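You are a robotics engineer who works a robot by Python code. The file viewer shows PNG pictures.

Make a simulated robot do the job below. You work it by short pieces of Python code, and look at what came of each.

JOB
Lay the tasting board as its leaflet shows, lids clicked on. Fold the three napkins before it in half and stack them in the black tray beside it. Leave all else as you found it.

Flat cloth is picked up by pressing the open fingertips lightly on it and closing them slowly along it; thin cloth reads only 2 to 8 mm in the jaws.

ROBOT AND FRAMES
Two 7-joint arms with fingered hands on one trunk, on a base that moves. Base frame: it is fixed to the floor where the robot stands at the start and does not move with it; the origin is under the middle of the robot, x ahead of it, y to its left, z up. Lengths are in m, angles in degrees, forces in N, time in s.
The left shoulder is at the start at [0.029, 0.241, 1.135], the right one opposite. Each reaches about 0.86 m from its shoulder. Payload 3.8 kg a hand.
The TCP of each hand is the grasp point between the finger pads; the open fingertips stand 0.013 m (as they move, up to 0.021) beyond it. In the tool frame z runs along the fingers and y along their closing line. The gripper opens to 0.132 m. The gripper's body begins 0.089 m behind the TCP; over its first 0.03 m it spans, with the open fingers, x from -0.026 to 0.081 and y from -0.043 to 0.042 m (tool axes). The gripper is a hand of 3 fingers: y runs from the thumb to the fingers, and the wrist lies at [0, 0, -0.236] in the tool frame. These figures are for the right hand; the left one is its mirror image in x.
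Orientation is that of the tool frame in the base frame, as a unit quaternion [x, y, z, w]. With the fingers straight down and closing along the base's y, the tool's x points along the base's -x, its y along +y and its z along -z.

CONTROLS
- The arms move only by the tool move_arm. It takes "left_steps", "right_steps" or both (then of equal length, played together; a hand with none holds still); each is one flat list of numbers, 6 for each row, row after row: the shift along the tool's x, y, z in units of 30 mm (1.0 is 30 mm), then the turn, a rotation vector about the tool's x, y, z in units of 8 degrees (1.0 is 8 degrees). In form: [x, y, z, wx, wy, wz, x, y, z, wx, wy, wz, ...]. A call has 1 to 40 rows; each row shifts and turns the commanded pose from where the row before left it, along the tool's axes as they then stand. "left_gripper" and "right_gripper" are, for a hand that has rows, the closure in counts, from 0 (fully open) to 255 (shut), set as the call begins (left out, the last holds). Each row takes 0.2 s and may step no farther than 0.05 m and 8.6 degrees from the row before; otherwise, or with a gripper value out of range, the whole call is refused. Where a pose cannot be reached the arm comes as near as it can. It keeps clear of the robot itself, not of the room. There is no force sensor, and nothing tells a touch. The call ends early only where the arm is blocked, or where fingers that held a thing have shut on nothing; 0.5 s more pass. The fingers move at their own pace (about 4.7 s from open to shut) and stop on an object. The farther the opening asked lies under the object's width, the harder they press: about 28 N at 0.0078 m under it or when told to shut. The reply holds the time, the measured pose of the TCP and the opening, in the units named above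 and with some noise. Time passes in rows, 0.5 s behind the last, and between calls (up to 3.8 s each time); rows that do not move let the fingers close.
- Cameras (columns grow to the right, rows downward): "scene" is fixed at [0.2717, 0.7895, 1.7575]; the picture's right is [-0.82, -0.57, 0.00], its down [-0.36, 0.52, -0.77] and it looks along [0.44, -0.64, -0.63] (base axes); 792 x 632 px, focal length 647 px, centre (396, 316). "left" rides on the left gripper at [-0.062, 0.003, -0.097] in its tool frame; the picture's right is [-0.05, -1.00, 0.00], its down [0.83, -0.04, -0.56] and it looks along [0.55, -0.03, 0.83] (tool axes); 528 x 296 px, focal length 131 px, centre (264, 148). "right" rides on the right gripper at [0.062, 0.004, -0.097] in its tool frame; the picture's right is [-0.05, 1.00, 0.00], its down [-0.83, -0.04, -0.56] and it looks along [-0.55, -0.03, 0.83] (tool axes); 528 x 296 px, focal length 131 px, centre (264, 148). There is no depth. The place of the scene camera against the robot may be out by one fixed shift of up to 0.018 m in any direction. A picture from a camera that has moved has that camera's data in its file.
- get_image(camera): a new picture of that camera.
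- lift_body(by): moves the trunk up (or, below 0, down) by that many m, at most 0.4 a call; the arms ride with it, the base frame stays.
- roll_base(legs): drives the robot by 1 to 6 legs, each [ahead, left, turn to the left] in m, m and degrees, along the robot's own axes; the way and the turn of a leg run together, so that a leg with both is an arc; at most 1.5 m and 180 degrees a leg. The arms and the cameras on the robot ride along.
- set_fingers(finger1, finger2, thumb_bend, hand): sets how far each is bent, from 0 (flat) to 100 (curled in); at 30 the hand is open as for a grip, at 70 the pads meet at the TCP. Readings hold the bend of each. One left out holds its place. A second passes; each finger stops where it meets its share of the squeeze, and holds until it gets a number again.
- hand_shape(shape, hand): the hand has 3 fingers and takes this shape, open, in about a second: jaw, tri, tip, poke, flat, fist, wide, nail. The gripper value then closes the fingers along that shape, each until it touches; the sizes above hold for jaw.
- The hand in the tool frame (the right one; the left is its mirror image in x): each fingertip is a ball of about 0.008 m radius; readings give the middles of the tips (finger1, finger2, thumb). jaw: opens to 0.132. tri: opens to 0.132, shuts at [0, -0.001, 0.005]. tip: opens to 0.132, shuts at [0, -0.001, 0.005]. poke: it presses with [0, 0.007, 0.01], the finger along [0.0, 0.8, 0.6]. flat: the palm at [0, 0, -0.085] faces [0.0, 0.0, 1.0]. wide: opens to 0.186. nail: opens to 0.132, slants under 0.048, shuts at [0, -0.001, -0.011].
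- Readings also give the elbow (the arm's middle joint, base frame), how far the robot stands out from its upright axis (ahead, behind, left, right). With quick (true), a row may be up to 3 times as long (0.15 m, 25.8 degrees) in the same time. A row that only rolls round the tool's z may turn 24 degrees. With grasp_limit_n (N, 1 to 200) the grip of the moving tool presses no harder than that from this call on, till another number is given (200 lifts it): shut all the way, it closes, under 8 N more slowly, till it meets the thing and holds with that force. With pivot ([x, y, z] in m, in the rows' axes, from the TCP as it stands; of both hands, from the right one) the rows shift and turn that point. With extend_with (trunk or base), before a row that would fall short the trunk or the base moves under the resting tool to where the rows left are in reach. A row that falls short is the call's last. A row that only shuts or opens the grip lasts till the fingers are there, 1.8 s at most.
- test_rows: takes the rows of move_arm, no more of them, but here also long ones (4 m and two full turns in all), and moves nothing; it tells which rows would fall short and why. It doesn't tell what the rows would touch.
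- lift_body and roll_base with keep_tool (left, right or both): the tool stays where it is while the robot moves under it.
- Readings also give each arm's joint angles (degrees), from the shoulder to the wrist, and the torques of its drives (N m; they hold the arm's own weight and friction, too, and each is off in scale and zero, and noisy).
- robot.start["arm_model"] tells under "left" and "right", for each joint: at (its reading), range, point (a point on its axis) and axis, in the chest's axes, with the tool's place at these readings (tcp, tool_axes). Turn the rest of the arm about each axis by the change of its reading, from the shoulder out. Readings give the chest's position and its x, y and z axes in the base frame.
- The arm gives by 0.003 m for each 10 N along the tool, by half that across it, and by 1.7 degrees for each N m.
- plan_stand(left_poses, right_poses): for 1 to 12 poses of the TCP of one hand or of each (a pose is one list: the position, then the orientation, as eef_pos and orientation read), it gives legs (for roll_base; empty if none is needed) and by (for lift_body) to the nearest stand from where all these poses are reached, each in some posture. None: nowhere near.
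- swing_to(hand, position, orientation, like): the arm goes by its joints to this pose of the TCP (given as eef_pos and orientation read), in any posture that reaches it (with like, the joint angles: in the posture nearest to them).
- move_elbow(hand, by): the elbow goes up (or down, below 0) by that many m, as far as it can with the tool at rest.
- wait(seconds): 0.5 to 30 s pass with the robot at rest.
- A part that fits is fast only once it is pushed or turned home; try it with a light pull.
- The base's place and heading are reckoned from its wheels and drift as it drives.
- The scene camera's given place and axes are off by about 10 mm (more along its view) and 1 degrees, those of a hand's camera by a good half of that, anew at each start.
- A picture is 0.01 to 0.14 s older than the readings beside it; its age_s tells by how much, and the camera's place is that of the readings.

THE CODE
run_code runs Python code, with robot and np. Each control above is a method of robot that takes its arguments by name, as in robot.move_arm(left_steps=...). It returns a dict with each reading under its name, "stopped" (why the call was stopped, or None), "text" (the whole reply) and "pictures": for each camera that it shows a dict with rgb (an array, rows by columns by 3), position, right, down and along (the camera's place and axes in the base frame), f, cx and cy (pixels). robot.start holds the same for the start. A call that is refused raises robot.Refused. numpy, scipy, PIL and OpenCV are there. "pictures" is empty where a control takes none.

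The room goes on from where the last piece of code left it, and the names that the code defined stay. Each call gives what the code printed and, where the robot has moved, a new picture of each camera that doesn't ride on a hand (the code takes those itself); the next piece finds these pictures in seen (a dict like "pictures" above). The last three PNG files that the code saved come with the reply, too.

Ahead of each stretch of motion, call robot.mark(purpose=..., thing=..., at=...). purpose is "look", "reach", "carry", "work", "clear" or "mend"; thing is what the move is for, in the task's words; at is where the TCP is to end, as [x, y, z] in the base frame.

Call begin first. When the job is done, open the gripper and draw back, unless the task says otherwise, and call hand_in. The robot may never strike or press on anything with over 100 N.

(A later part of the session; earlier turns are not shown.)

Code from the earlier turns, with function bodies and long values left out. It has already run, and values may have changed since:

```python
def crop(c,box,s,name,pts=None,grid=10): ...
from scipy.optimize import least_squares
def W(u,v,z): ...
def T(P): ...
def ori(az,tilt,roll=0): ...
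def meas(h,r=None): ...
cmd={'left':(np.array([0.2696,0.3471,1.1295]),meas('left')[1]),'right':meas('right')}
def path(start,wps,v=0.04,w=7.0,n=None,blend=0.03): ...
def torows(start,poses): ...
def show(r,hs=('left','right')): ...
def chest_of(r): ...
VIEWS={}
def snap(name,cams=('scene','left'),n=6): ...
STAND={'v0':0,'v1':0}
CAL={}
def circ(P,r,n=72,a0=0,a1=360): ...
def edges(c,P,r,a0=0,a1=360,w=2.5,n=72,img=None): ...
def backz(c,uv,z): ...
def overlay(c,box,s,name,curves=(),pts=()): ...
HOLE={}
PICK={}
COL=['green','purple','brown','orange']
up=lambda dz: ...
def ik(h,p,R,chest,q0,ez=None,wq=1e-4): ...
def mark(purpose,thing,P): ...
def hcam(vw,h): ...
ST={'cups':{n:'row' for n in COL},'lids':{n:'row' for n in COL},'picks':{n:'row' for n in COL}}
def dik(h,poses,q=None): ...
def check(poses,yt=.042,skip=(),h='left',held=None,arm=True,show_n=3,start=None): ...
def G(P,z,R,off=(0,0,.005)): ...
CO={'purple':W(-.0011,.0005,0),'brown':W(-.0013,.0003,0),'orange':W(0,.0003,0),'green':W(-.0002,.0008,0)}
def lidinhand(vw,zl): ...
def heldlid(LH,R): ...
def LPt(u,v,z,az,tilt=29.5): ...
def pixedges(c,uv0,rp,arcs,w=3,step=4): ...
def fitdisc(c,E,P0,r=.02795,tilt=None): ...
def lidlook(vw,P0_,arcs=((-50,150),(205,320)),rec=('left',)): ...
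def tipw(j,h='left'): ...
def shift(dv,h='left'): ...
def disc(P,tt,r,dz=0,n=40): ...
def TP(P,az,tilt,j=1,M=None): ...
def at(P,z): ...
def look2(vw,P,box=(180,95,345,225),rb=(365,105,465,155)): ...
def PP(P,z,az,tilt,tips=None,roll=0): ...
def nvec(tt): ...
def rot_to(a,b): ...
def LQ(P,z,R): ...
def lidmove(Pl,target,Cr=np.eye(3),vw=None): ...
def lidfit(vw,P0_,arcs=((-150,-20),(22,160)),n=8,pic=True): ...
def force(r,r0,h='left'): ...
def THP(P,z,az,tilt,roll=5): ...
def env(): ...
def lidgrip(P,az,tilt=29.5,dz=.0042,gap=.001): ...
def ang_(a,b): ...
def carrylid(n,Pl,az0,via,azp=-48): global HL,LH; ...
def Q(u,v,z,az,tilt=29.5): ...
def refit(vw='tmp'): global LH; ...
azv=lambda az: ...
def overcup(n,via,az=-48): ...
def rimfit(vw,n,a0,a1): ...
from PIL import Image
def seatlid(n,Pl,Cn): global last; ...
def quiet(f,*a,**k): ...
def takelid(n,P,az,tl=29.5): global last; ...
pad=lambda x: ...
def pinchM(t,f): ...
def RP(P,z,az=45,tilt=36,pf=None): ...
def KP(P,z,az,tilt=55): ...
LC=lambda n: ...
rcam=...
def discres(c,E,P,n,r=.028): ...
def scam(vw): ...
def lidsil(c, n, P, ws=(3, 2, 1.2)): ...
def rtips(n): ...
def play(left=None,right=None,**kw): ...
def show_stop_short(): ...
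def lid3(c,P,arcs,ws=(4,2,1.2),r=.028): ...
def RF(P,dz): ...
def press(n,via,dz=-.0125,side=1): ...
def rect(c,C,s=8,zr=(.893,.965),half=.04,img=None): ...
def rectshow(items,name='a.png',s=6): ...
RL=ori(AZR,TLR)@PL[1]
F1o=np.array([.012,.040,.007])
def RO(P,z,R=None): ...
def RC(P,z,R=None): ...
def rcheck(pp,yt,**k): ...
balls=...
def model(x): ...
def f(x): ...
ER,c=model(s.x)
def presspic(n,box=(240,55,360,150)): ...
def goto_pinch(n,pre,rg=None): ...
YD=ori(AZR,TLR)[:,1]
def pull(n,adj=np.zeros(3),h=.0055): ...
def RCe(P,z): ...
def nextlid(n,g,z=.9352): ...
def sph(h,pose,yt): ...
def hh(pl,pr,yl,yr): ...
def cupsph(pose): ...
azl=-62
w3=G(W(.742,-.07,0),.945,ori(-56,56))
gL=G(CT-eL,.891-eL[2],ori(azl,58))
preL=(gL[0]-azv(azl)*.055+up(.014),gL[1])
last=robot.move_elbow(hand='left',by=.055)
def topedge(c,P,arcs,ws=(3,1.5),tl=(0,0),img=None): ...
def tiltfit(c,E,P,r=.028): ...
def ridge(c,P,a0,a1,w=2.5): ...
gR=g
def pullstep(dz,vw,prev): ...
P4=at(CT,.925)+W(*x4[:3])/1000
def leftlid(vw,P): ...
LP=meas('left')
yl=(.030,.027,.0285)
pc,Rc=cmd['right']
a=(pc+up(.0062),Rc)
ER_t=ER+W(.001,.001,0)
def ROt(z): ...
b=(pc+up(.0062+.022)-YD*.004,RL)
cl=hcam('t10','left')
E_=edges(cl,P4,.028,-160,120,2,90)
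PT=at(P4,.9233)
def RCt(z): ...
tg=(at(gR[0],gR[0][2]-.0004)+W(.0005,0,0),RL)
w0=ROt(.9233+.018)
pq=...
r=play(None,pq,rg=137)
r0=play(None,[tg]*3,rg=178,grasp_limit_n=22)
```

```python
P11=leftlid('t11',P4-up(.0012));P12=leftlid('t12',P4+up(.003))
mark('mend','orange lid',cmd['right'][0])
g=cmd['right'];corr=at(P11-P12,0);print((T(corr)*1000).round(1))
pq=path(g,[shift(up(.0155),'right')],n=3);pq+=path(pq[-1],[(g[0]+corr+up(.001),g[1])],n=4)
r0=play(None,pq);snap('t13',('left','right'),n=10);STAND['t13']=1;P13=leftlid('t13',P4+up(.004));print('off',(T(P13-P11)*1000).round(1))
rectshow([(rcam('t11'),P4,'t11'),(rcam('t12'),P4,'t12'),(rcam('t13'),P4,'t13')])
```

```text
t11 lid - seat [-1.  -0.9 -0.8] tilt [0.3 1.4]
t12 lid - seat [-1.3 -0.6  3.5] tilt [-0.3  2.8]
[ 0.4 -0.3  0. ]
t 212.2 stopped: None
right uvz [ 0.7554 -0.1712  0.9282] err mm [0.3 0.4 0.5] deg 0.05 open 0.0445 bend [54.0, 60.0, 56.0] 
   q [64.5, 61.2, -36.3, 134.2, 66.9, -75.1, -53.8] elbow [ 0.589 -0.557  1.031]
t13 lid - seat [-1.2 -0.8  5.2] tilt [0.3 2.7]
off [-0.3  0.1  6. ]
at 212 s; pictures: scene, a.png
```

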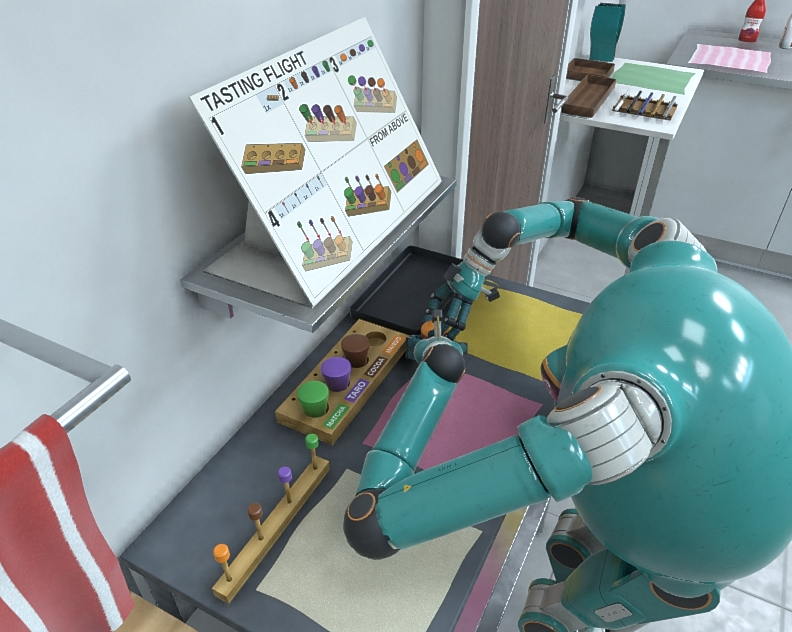

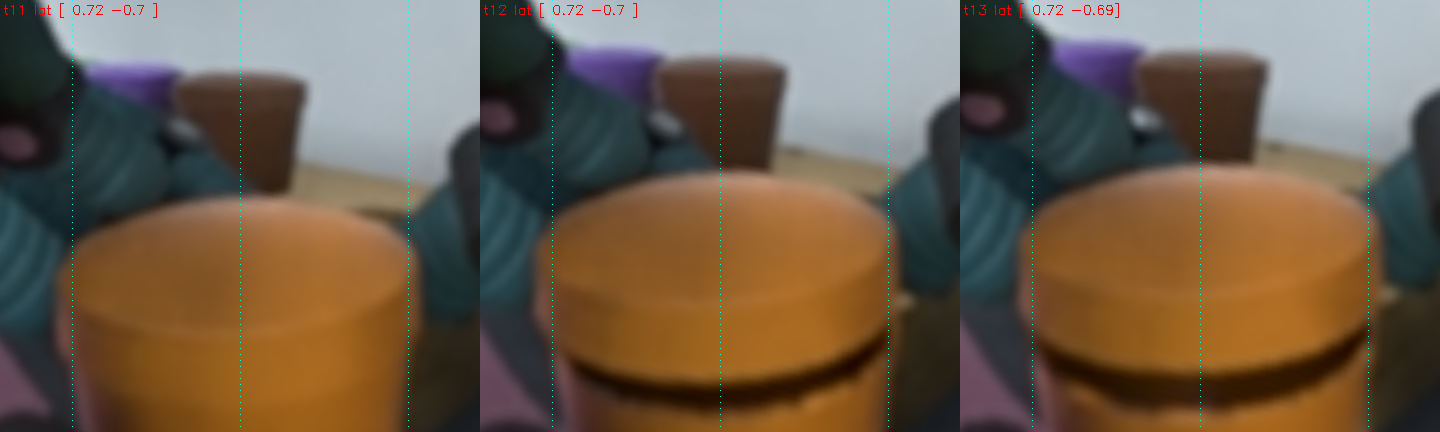

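```python
mark('work','orange lid',cmd['right'][0]-up(.006))
g1=shift(W(.0006,-.0005,-.001),'right');g2=(g1[0]-up(.012),g1[1])
r=play(None,[g1]+path(g1,[g2],n=5));print('F right',force(r,r0,'right'),r['right_fingertips']);zc_=meas('right')[0][2]
snap('t14',('left','right'),n=8);STAND['t14']=1;leftlid('t14',P11)
r=play(None,path(g2,[(at(g2[0],zc_+.0003),g2[1])],n=2),rg=161,grasp_limit_n=12);print(r['right_fingertips'])
snap('t15',('left','right'),n=8);STAND['t15']=1;leftlid('t15',P11)
Image.fromarray(np.hstack([crop(VIEWS[v_]['right'],(210,75,320,175),7,'a.png') for v_ in ('t14','t15')])).save('a.png')
```

```text
t 213.5 stopped: None
right uvz [ 0.7562 -0.1709  0.9211] err mm [0.5 1.2 6.4] deg 0.65 open 0.0445 bend [54.0, 60.0, 56.0] 
   q [63.2, 61.2, -36.7, 134.0, 65.6, -73.7, -54.5] elbow [ 0.585 -0.558  1.027]
F right [-2.8 -1.4 14.9] [[0.0121, 0.035, 0.0052], [-0.0125, 0.0253, 0.0031], [0.0001, -0.0308, 0.0038]]
t14 lid - seat [-0.5 -0.8 -1.1] tilt [0.3 1. ]
t 214.4 stopped: None
right uvz [ 0.756  -0.1713  0.9214] err mm [0.3 0.8 0. ] deg 0.07 open 0.049 bend [52.0, 59.0, 55.0] 
   q [63.7, 61.1, -36.8, 133.9, 66.1, -74.4, -54.3] elbow [ 0.587 -0.557  1.028]
[[0.0115, 0.0367, 0.0054], [-0.0126, 0.0262, 0.0047], [-0.0001, -0.0323, 0.0038]]
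t15 lid - seat [-0.6 -1.2 -1.3] tilt [-0.6  1.3]
at 214 s; pictures: scene, a.png
```

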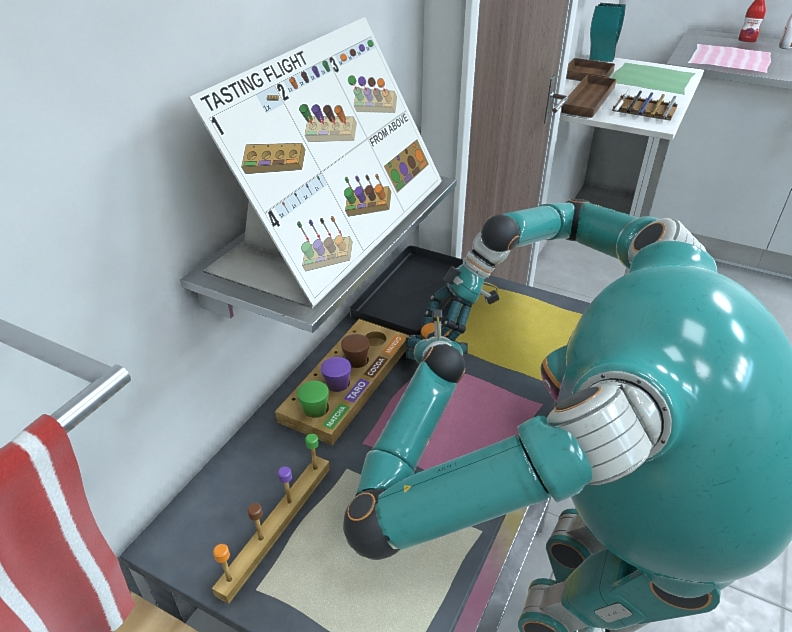

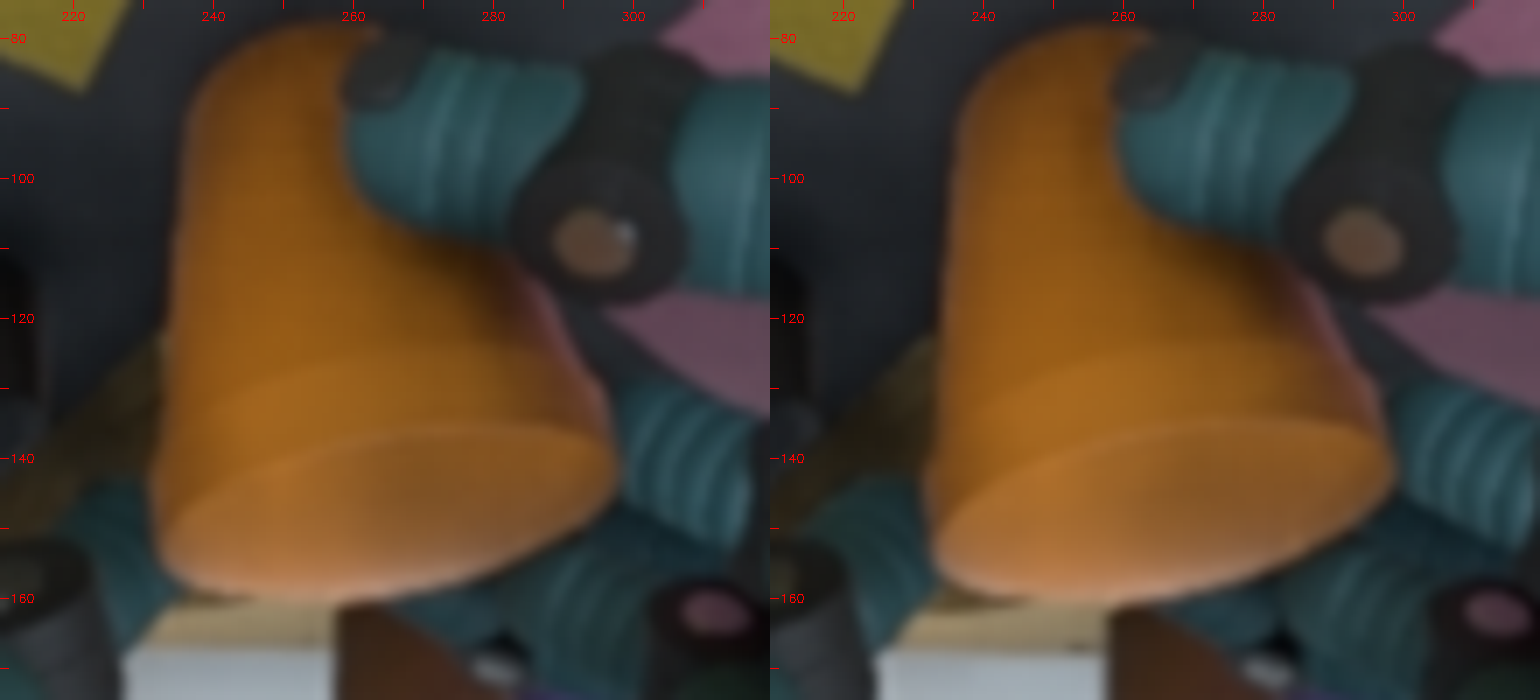

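```python
P15=P4+W(-.0006,-.0012,-.0013);pc,Rc=cmd['right']
gW=(pc+at(HOLE['orange']-P15,0)+W(.0012,0,.0142),Rc)
mark('clear','orange cup',preL[0])
pl0=[cmd['left']]*3+path(cmd['left'],[(gL[0]-azv(azl)*.018+up(.003),gL[1]),(preL[0]+up(.006),preL[1])],n=4,blend=.01)
r=play(pl0,[cmd['right']]*7,lg=139,rg=166);print(r['right_fingertips'])
preK=KP(PICK['orange']+W(-.0035,.0015,0),.9595+.018,-15)
wl=[w3,G(W(.835,.10,0),.99,ori(-35,50)),G(W(.85,.27,0),1.0,ori(-20,52)),(preK[0]+W(.004,-.008,.018),preK[1]),preK]
pl=path(cmd['left'],wl,n=17,blend=.04)
wr=[(pc+up(.012),Rc),(pc+W(.015,.005,.040),Rc),(gW[0]+W(-.03,-.012,.0245),Rc),(gW[0]+up(.0225),Rc)]
pr=[cmd['right']]*2+path(cmd['right'],wr[:1],n=2)+path(wr[0],wr[1:],n=9,blend=.015);pr+=[pr[-1]]*(len(pl)-len(pr))
Hc=np.array([np.r_[Rc.T@(X-(pc+ER)),.002] for z_,r_ in ((.8656,.0165),(.885,.02),(.92,.026)) for X in circ(at(P15,z_),r_,14)])
m=check(pl,yt=(.04,)*3,show_n=4);m2=rcheck(pr,(.034,)*3,held=Hc,show_n=3);m3=[hh(a,b,(.04,)*3,(.034,.031,.034))[0] for a,b in zip(pl,pr)];print(m3[:6],max(np.linalg.norm(a[0]-b[0]) for a,b in zip(pl,pl[1:])))
print([round(T(J[3])[2],2) for q,J in dik('left',pl)]);t=robot.test_rows(left_steps=torows(cmd['left'],pl));print(t['text'])
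```

```text
t 217.1 stopped: None
left uvz [ 0.721  -0.1176  0.9126] err mm [-1.9  0.5 -2. ] deg 0.36 open 0.0595 bend [52.0, 52.0, 52.0] 
   q [62.5, 55.2, -54.0, 138.2, -142.7, 50.2, -54.6] elbow [0.595 0.353 0.994]
right uvz [ 0.7557 -0.1718  0.9218] err mm [0.  0.4 0.4] deg 0.13 open 0.0462 bend [53.0, 59.0, 56.0] 
   q [63.7, 61.2, -36.8, 134.0, 66.1, -74.4, -54.2] elbow [ 0.587 -0.558  1.028]
[[0.0115, 0.0367, 0.0054], [-0.0117, 0.027, 0.0049], [0.0001, -0.0317, 0.0048]]
  pred q [  99.  129. -104.  113.  -38.   15. -159.] elbow [0.323 0.448 1.234]
  clear 17 rows [(21, 'lidgreen', 6), (22, 'knobbrown', 16), (23, 'knoborange', 17), (23, 'lidpurple', 5)]
  pred q [ 79.  49. -41. 108.  70. -77. -65.] elbow [ 0.653 -0.486  1.049]
  clear 17 rows [(5, 'board', 13), (12, 'shelf', 11), (25, 'lidbrown', 13)]
[15, 28, 53, 83, 114, 145] 0.03912364508457334
[np.float64(1.01), np.float64(1.03), np.float64(1.06), np.float64(1.08), np.float64(1.1), np.float64(1.12), np.float64(1.14), np.float64(1.16), np.float64(1.19), np.float64(1.21), np.float64(1.24), np.float64(1.26), np.float64(1.28), np.float64(1.27), np.float64(1.26), np.float64(1.24), np.float64(1.23)]
every row is in reach
left fingertips at the last pose, as now bent (base frame): [[0.757, 0.541, 1.004], [0.745, 0.551, 0.986], [0.725, 0.477, 0.971]]
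at 217 s; pictures: scene
```

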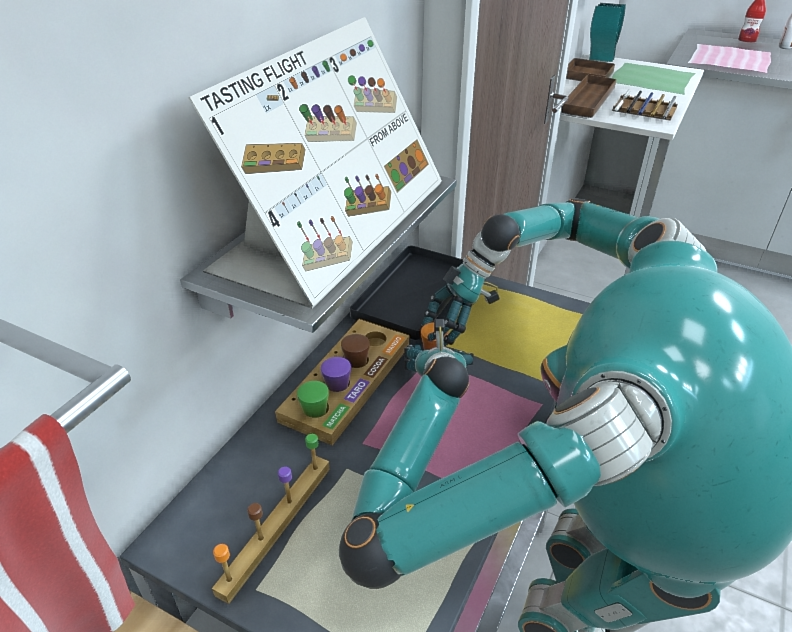

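```python
pl=path(cmd['left'],[w3],n=4)
pr=[cmd['right']]+path(cmd['right'],wr[:1],n=2)+path(wr[0],wr[1:],n=8,blend=.015);pl+=[pl[-1]]*(len(pr)-len(pl))
m3=[hh(a,b,(.04,)*3,(.034,.031,.034))[0] for a,b in zip(pl,pr)];print(m3);m2=rcheck(pr,(.034,)*3,held=Hc,show_n=3)
if min(m3)>8 and m2>3:
    mark('carry','orange cup',gW[0]);r=play(pl,pr);print(r['right_fingertips'])
    d=snap('t16',('scene','left','right'),n=8);STAND['t16']=1
    cl=hcam('t16','left');Pw=at(HOLE['orange'],.9378+.0225)
    overlay(cl,(170,25,270,125),10,'a.png',[circ(Pw,.028,36),circ(at(Pw,.8778+.0225),.0175,24),circ(HOLE['orange'],.0225,24)]);crop(d['right'],(210,55,320,175),8,'b.png')
```

```text
[14, 22, 33, 39, 41, 46, 51, 49, 51, 52, 53]
  pred q [ 79.  49. -41. 108.  70. -77. -65.] elbow [ 0.653 -0.486  1.049]
  clear 11 rows [(5, 'board', 11), (12, 'shelf', 9), (25, 'lidbrown', 11)]
t 219.7 stopped: None
left uvz [ 0.7376 -0.0664  0.9459] err mm [-2.1  0.1 -1.9] deg 0.45 open 0.0595 bend [52.0, 52.0, 52.0] 
   q [63.9, 64.8, -47.5, 142.2, -135.0, 52.6, -51.1] elbow [0.581 0.388 1.037]
right uvz [ 0.8703 -0.1266  0.9581] err mm [0.4 0.3 0. ] deg 0.16 open 0.0462 bend [53.0, 59.0, 56.0] 
   q [79.0, 49.1, -40.8, 107.3, 70.4, -75.9, -65.7] elbow [ 0.653 -0.485  1.048]
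[[0.0115, 0.0367, 0.0054], [-0.0117, 0.027, 0.0049], [0.0, -0.0321, 0.0048]]
at 220 s; pictures: scene, a.png, b.png
```

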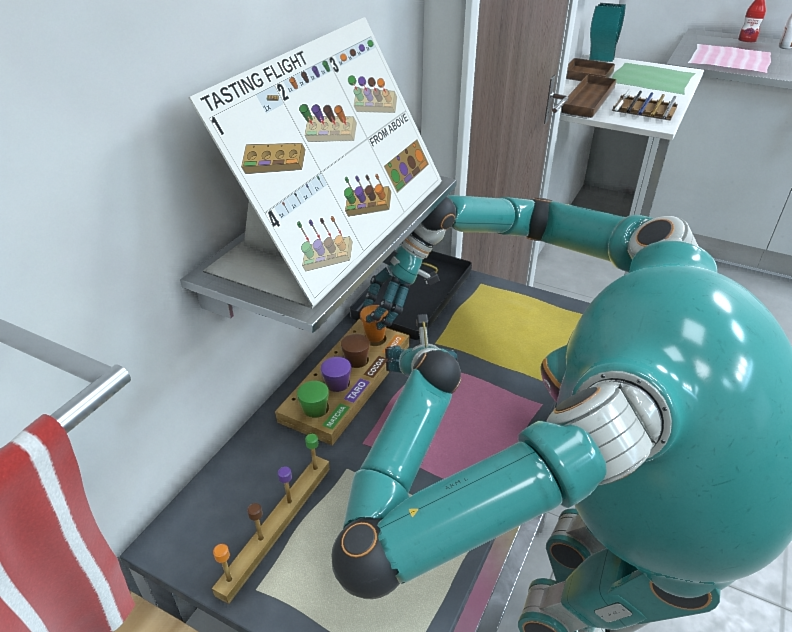

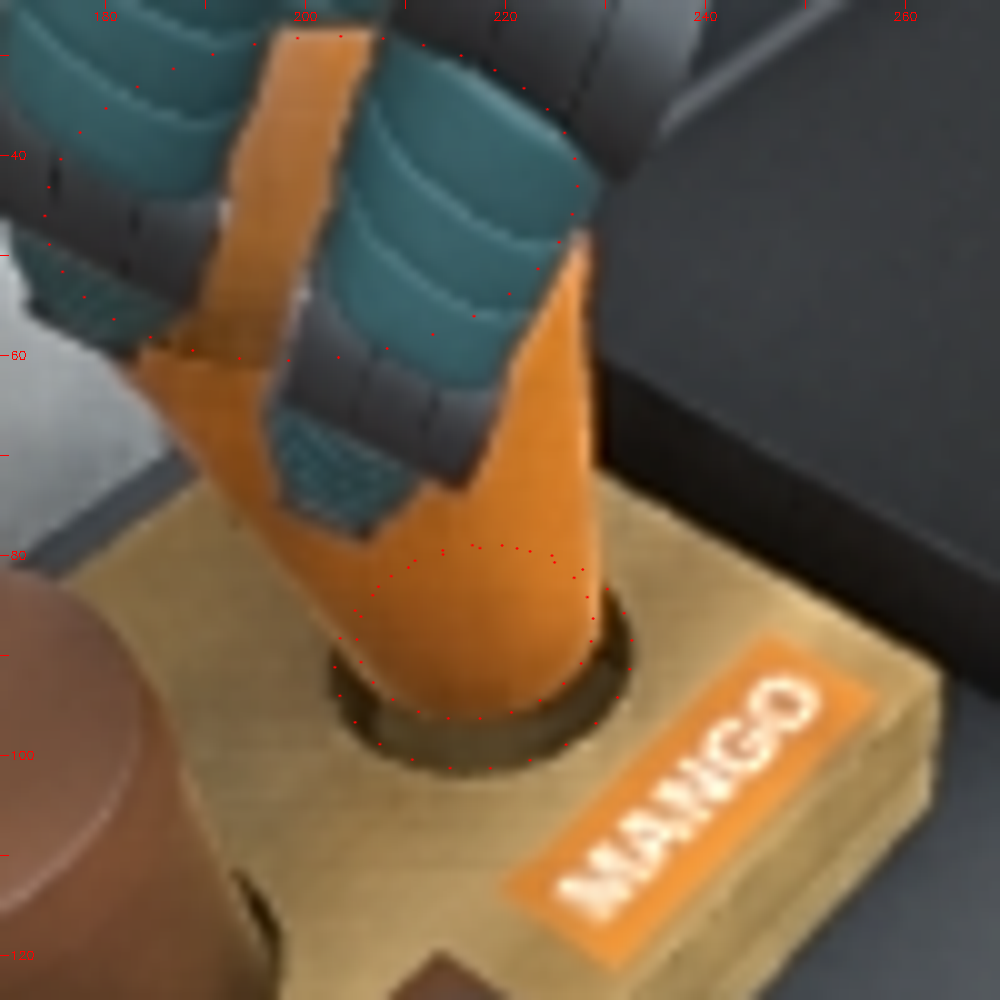

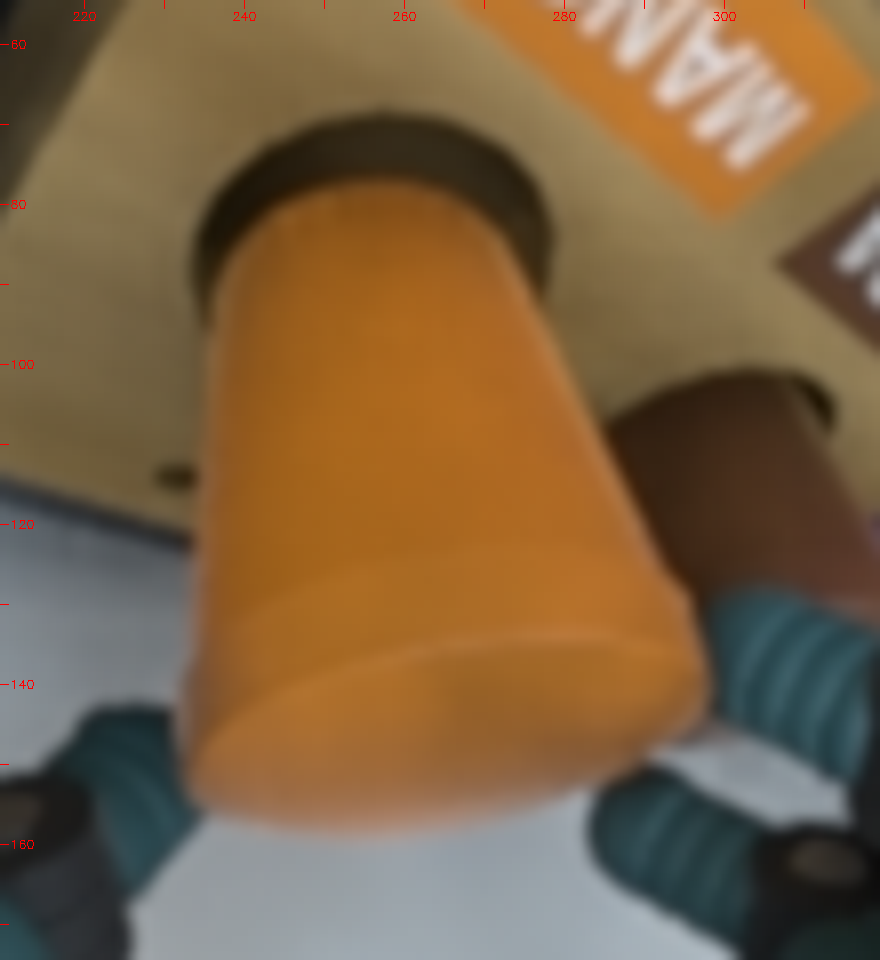

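```python
r=play(None,path(cmd['right'],[(gW[0]+up(.0003),gW[1])],n=5));ST['cups']['orange']='in';ST['lids']['orange']='in';CO['orange']=W(0,0,0)
g=cmd['right'];n='orange'
mark('work','orange lid',RO(LC(n),.949)[0])
top=(at(g[0],RO(LC(n),.957)[0][2])-YD*.002,RL)
pq=[g,g,g]+path(g,[top,RO(LC(n),.958),RO(LC(n),.9525)],v=.018,blend=.006)
r0=play(None,pq,rg=131);print(rtips(n));snap('b_orange',('scene','right'),n=6)
r=play(None,path(cmd['right'],[RO(LC(n),.9375)],n=5));print(rtips(n),'F',force(r,r0,'right'));presspic(n)
```

```text
t 220.9 stopped: None
right uvz [ 0.8705 -0.1261  0.9364] err mm [0.7 0.8 0.5] deg 0.14 open 0.0462 bend [53.0, 59.0, 56.0] 
   q [76.8, 48.7, -41.9, 107.4, 68.2, -73.9, -66.1] elbow [ 0.649 -0.487  1.036]
t 223.9 stopped: None
right uvz [ 0.8995 -0.1504  0.957 ] err mm [0.7 0.2 0.2] deg 0.25 open 0.0643 bend [51.0, 51.0, 51.0] 
   q [78.8, 50.2, -39.7, 101.1, 73.2, -74.5, -72.8] elbow [ 0.65  -0.491  1.05 ]
[array([-0.3, -0.8, 15. ]), array([ 63.7, -52.5,  13.6])]
t 225.2 stopped: None
right uvz [ 0.8989 -0.1488  0.9518] err mm [ 0.1  1.8 10. ] deg 1.38 open 0.0643 bend [51.0, 51.0, 51.0] 
   q [77.6, 50.1, -39.5, 101.1, 73.1, -73.1, -73.1] elbow [ 0.648 -0.492  1.045]
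[array([-1.3,  0.4, 12. ]), array([ 63. , -50.7,   7.9])] F [ 2.8  0.7 15.1]
at 225 s; pictures: scene, c.png, a.png
```

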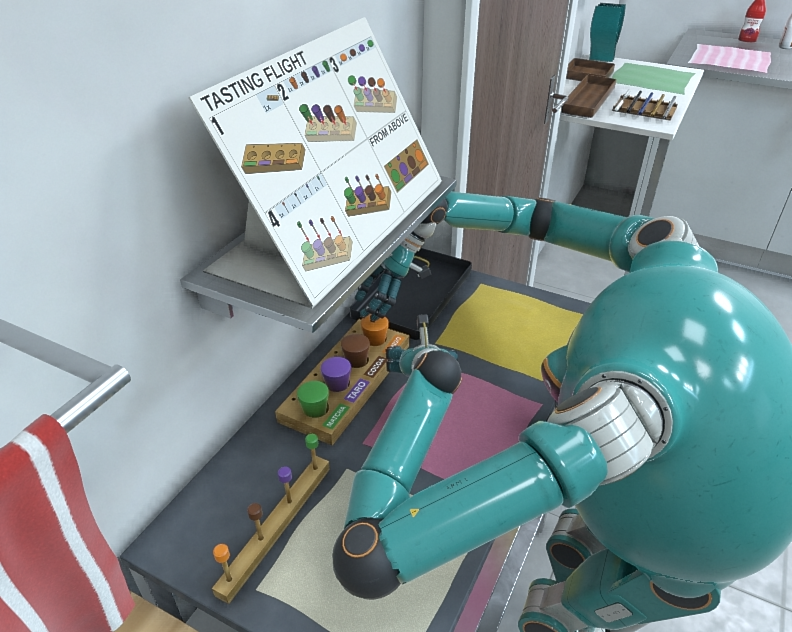

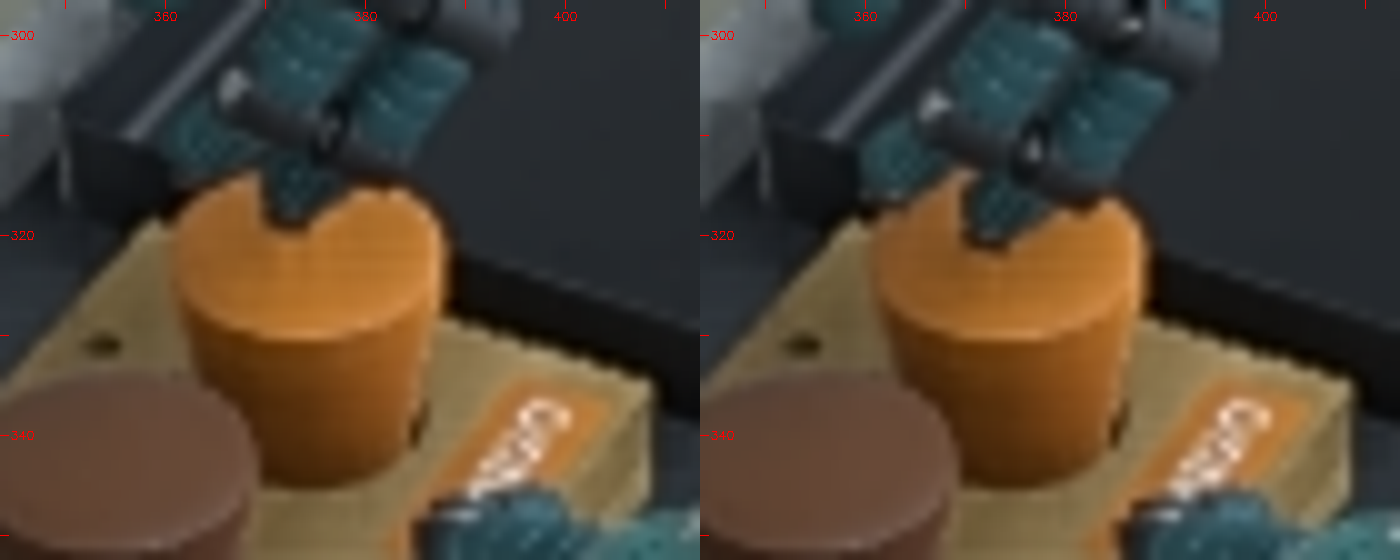

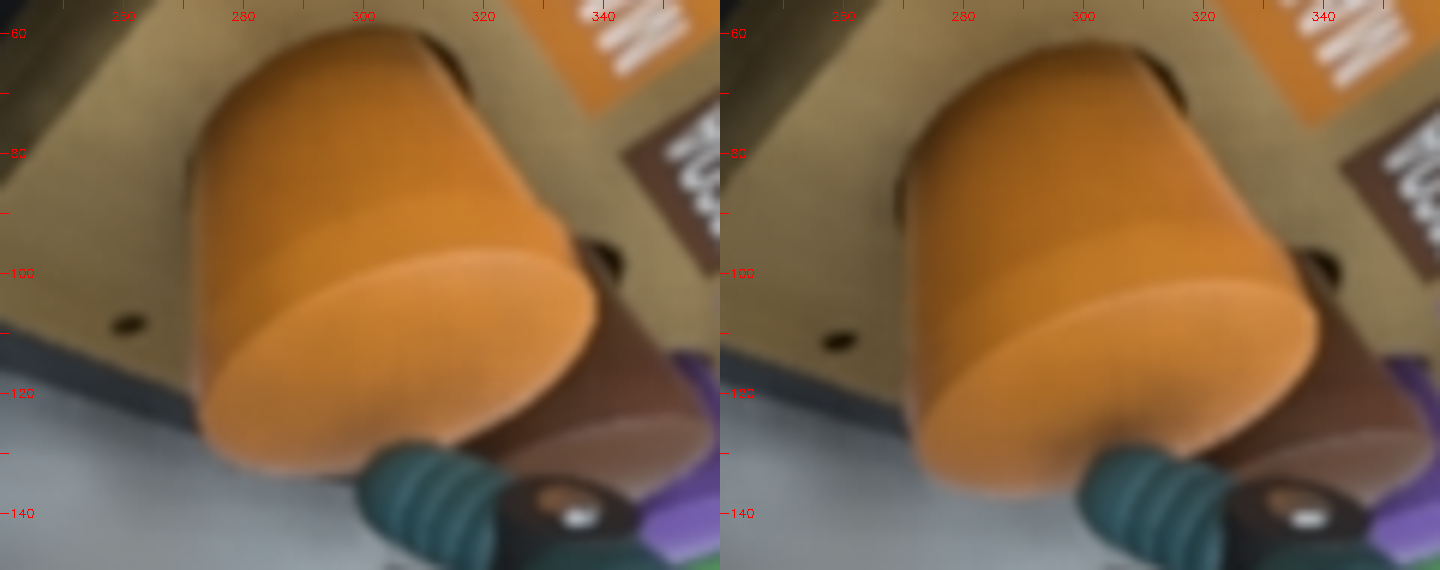

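```python
print({k:T(CAL['P'][k]).round(4) for k in CAL['P'] if k[0] in 'ypc' and len(k)==3})
q0=np.array(last['left_joint angles']);ch=chest_of(last)
preK=KP(PICK['orange']+W(-.0035,.0015,0),.9595+.018,-15)
wl=[G(W(.835,.10,0),.99,ori(-35,50)),G(W(.85,.27,0),1.0,ori(-20,52)),(preK[0]+W(.004,-.008,.018),preK[1]),preK]
pl=path(cmd['left'],wl,n=15,blend=.04)
for ez in (.95,.97,.99):
    q,e_,J=ik('left',*cmd['left'],ch,q0,ez);qs=dik('left',pl,q);print(ez,q.round(0),'->',qs[-1][0].round(0),[round(T(J[3])[2],2) for q,J in qs][::2])
parkR=(W(.634,-.425,.96)-ER,ori(90,0))
w0=RO(LC('orange'),.959)
wr=[G(W(.86,-.22,0),.975,ori(58,34)),G(W(.72,-.37,0),.97,ori(78,14)),parkR]
pr=path(cmd['right'],[w0],n=2)+path(w0,wr,n=13,blend=.04)
check([(p+ER,R) for p,R in pr[2:]],yt=(.04,)*3,h='right',start=(w0[0]+ER,w0[1]),show_n=4)
print([q.round(0) for q,J in dik('right',pr)][::3]);t=robot.test_rows(right_steps=torows(cmd['right'],pr));print(t['text'])
```

```text
{'cFL': array([0.7593, 0.4174, 0.8646]), 'cFR': array([0.7556, 0.168 , 0.8645]), 'cNL': array([0.5069, 0.4244, 0.8646]), 'cNR': array([0.5037, 0.1753, 0.8646]), 'pFL': array([0.7597, 0.1083, 0.8644]), 'pFR': array([ 0.7558, -0.1408,  0.8647]), 'pNL': array([0.5078, 0.115 , 0.8646]), 'pNR': array([ 0.5033, -0.134 ,  0.8646]), 'yFL': array([ 0.7604, -0.2002,  0.8646]), 'yFR': array([ 0.7564, -0.4496,  0.8647]), 'yNL': array([ 0.5078, -0.1929,  0.8646]), 'yNR': array([ 0.5035, -0.4449,  0.8646])}
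0.95 [  50.   51.  -30.  141. -131.   66.  -67.] -> [  -6.   66.   44.  111.  -95.   58. -124.] [np.float64(0.96), np.float64(0.99), np.float64(1.02), np.float64(1.04), np.float64(1.05), np.float64(1.05), np.float64(1.03), np.float64(1.02)]
0.97 [  53.   54.  -33.  141. -131.   62.  -63.] -> [ -11.   70.   44.  111.  -92.   52. -123.] [np.float64(0.98), np.float64(1.01), np.float64(1.05), np.float64(1.08), np.float64(1.11), np.float64(1.09), np.float64(1.06), np.float64(1.04)]
0.99 [  56.   58.  -37.  141. -132.   59.  -60.] -> [ -15.   72.   44.  110.  -90.   48. -123.] [np.float64(1.0), np.float64(1.04), np.float64(1.08), np.float64(1.12), np.float64(1.19), np.float64(1.12), np.float64(1.08), np.float64(1.06)]
  pred q [  46.  113.  -19.  136.  109.  -79. -131.] elbow [ 0.42  -0.628  1.242]
  clear 13 rows [(9, 'shelf', 1), (14, 'lidorange', 1), (23, 'cuporange', 1), (47, 'lidbrown', 1)]
[array([ 78.,  50., -40., 101.,  73., -74., -73.]), array([ 77.,  57., -37., 105.,  79., -76., -82.]), array([ 71.,  70., -31., 113.,  92., -81., -99.]), array([  64.,   84.,  -26.,  119.,  102.,  -87., -112.]), array([  53.,  100.,  -21.,  130.,  107.,  -87., -125.])]
every row is in reach
right fingertips at the last pose, as now bent (base frame): [[0.643, -0.369, 0.952], [0.641, -0.345, 0.951], [0.723, -0.348, 0.951]]
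at 225 s; pictures: scene
```

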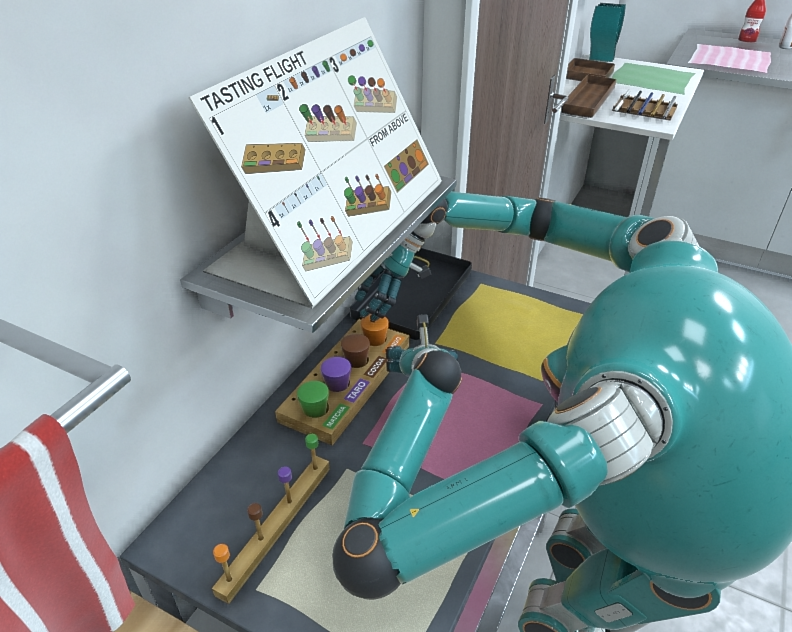

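```python
mark('reach','orange pick',KP(PICK['orange'],.952,-15)[0])
last=robot.move_elbow(hand='left',by=-.068);show(last,['left'])
m=check(pl,yt=(.035,)*3,show_n=4);m3=min(hh(a,b,(.04,)*3,(.04,)*3)[0] for a,b in zip(pl,pr));print(m3)
if m>8 and m3>15:
    r=play(pl,pr,lg=193,grasp_limit_n=8)
    d=snap('k0',('scene','left','right'),n=10);STAND['k0']=1;c=hcam('k0','left')
    overlay(c,(200,90,360,210),7,'a.png',[circ(at(PICK[k],.9595),.0097,16) for k in COL]+balls(c,'left'));crop(d['scene'],(270,290,420,440),7,'b.png');Image.fromarray(d['right']['rgb']).resize((1056,592)).save('c.png')
```

```text
t 226.2 stopped: None
left uvz [ 0.7369 -0.0661  0.9455] err mm [-2.8  0.5 -2.3] deg 0.45 open 0.0595 bend [52.0, 52.0, 52.0] 
   q [53.2, 55.7, -34.9, 141.3, -132.0, 61.3, -62.1] elbow [0.564 0.369 0.978]
  pred q [ -14.   72.   44.  110.  -90.   49. -123.] elbow [0.307 0.465 1.055]
  clear 15 rows [(20, 'knoborange', 15), (23, 'lidgreen', 5), (24, 'knobbrown', 14), (25, 'lidpurple', 3)]
92
t 229.7 stopped: None
left uvz [0.786  0.4298 0.9859] err mm [-2.   1.   0.6] deg 0.33 open 0.0325 bend [61.0, 61.0, 60.0] 
   q [-10.9, 68.6, 44.4, 111.1, -92.6, 52.9, -123.3] elbow [0.309 0.461 1.036]
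right uvz [ 0.6393 -0.4253  0.9556] err mm [ 0.8  0.8 -0.6] deg 0.29 open 0.064 bend [51.0, 51.0, 51.0] 
   q [43.1, 110.8, -17.0, 135.4, 108.0, -80.0, -130.7] elbow [ 0.425 -0.632  1.234]
at 230 s; pictures: scene, a.png, b.png, c.png
```

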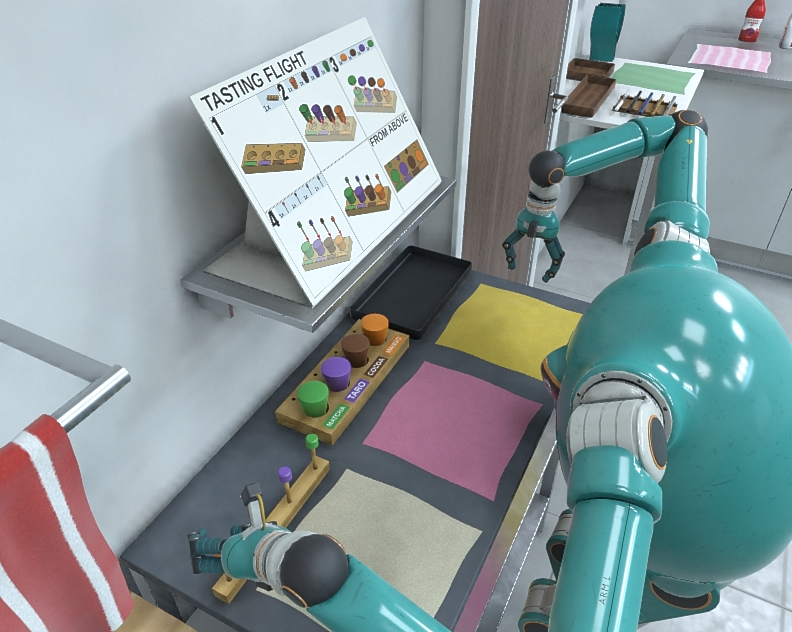

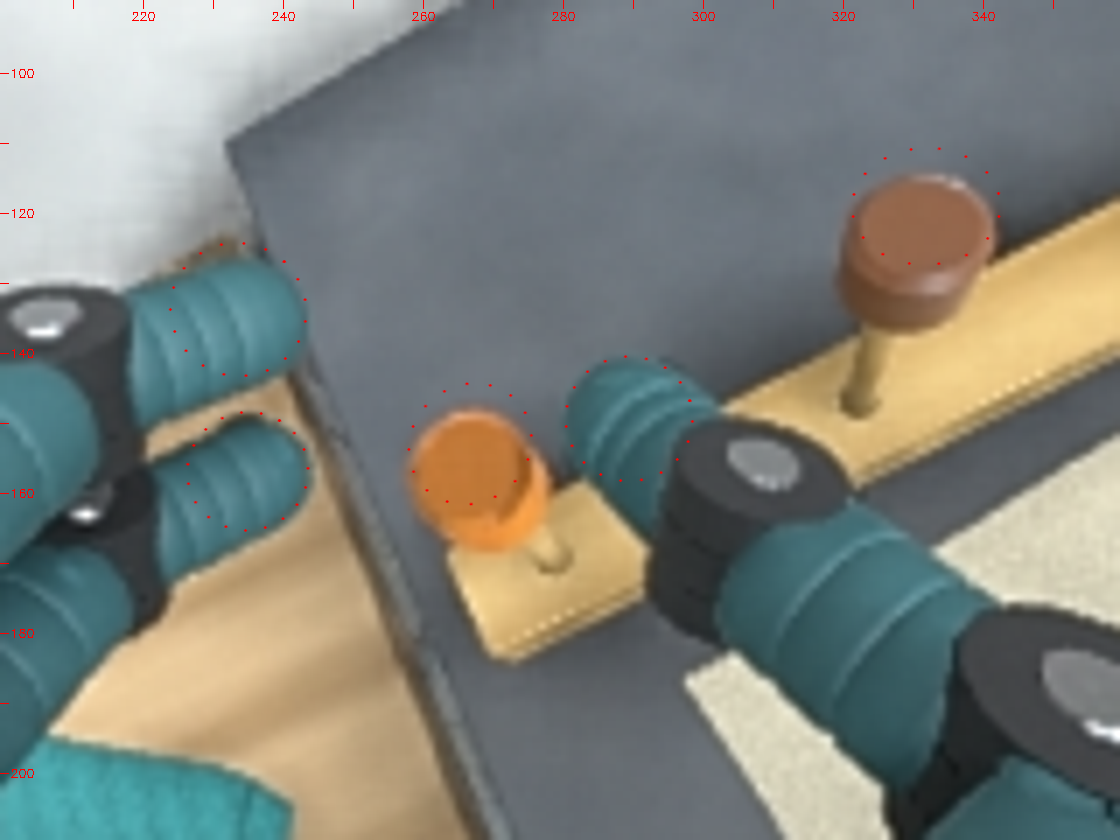

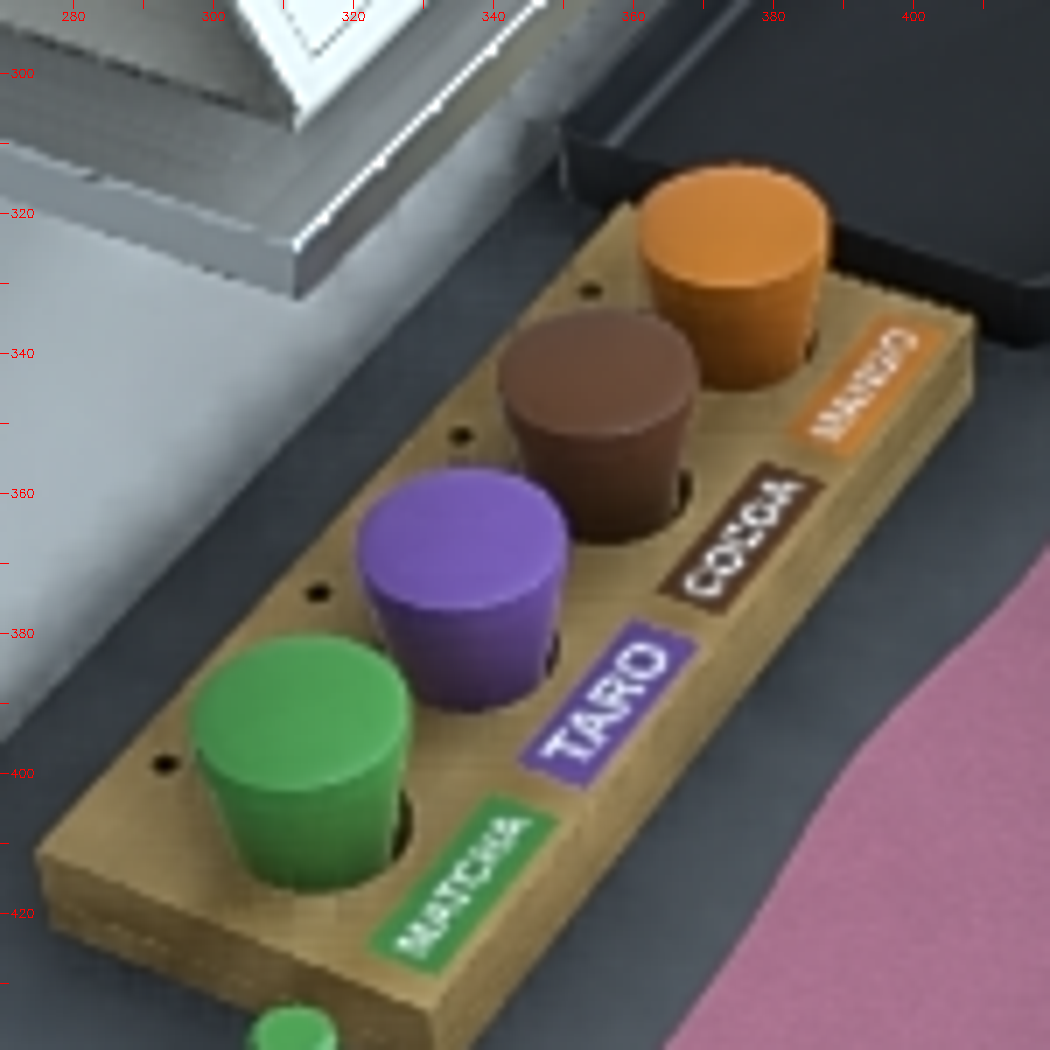

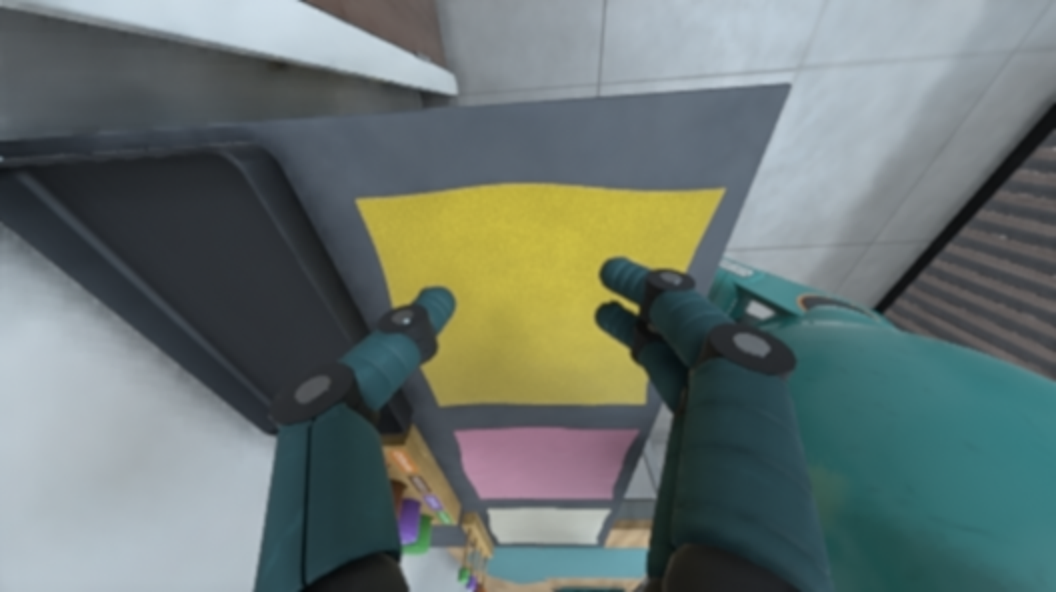

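```python
def knobfit(c,P,r=.0097,ws=(5,2.5,1.5)):
    # far arc of the knob's top; returns the point at P's height
    dv=T(P-c['position']);a=np.degrees(np.arctan2(dv[1],dv[0]));P=P.copy()
    for w_ in ws:
        E=edges(c,P,r,a-100,a+100,w_,50);X=backz(c,E,P[2])
        s_=least_squares(lambda x:(np.linalg.norm(X[:,:2]-x,axis=1)-r)*1000,P[:2],loss='cauchy',f_scale=.3,x_scale=.001);P[:2]=s_.x
    s2=least_squares(lambda x:(np.linalg.norm(X[:,:2]-x[:2],axis=1)-x[2])*1000,np.r_[P[:2],r],loss='cauchy',f_scale=.3,x_scale=.001)
    return P,np.median(np.abs(s_.fun)).round(2),(s2.x[2]*1000).round(1),E
EE=[]
for k in ('orange','brown','purple'):
    P0k=at(PICK[k],.9595);P,e_,rr,E=knobfit(c,P0k+W(-.0035,.0012,0),ws=(3,2,1.5));EE+=list(E);print(k,(T(P-P0k)*1000).round(1),e_,rr,T(PICK[k]))
crop(c,(245,70,420,185),7,'a.png',EE)
cs=scam('k0');overlay(cs,(200,425,340,605),6,'b.png',[circ(at(PICK[k],.9595),.0097,16) for k in COL]+balls(cs,'left'));
```

```text
orange [-4.3  1.8  0. ] 0.13 9.6 [0.7932 0.429  0.9595]
brown [-3.5  3.   0. ] 0.12 9.8 [0.7927 0.354  0.9595]
purple [-3.7  1.7  0. ] 0.11 9.9 [0.7935 0.2805 0.9596]
at 230 s; pictures: a.png, b.png
```

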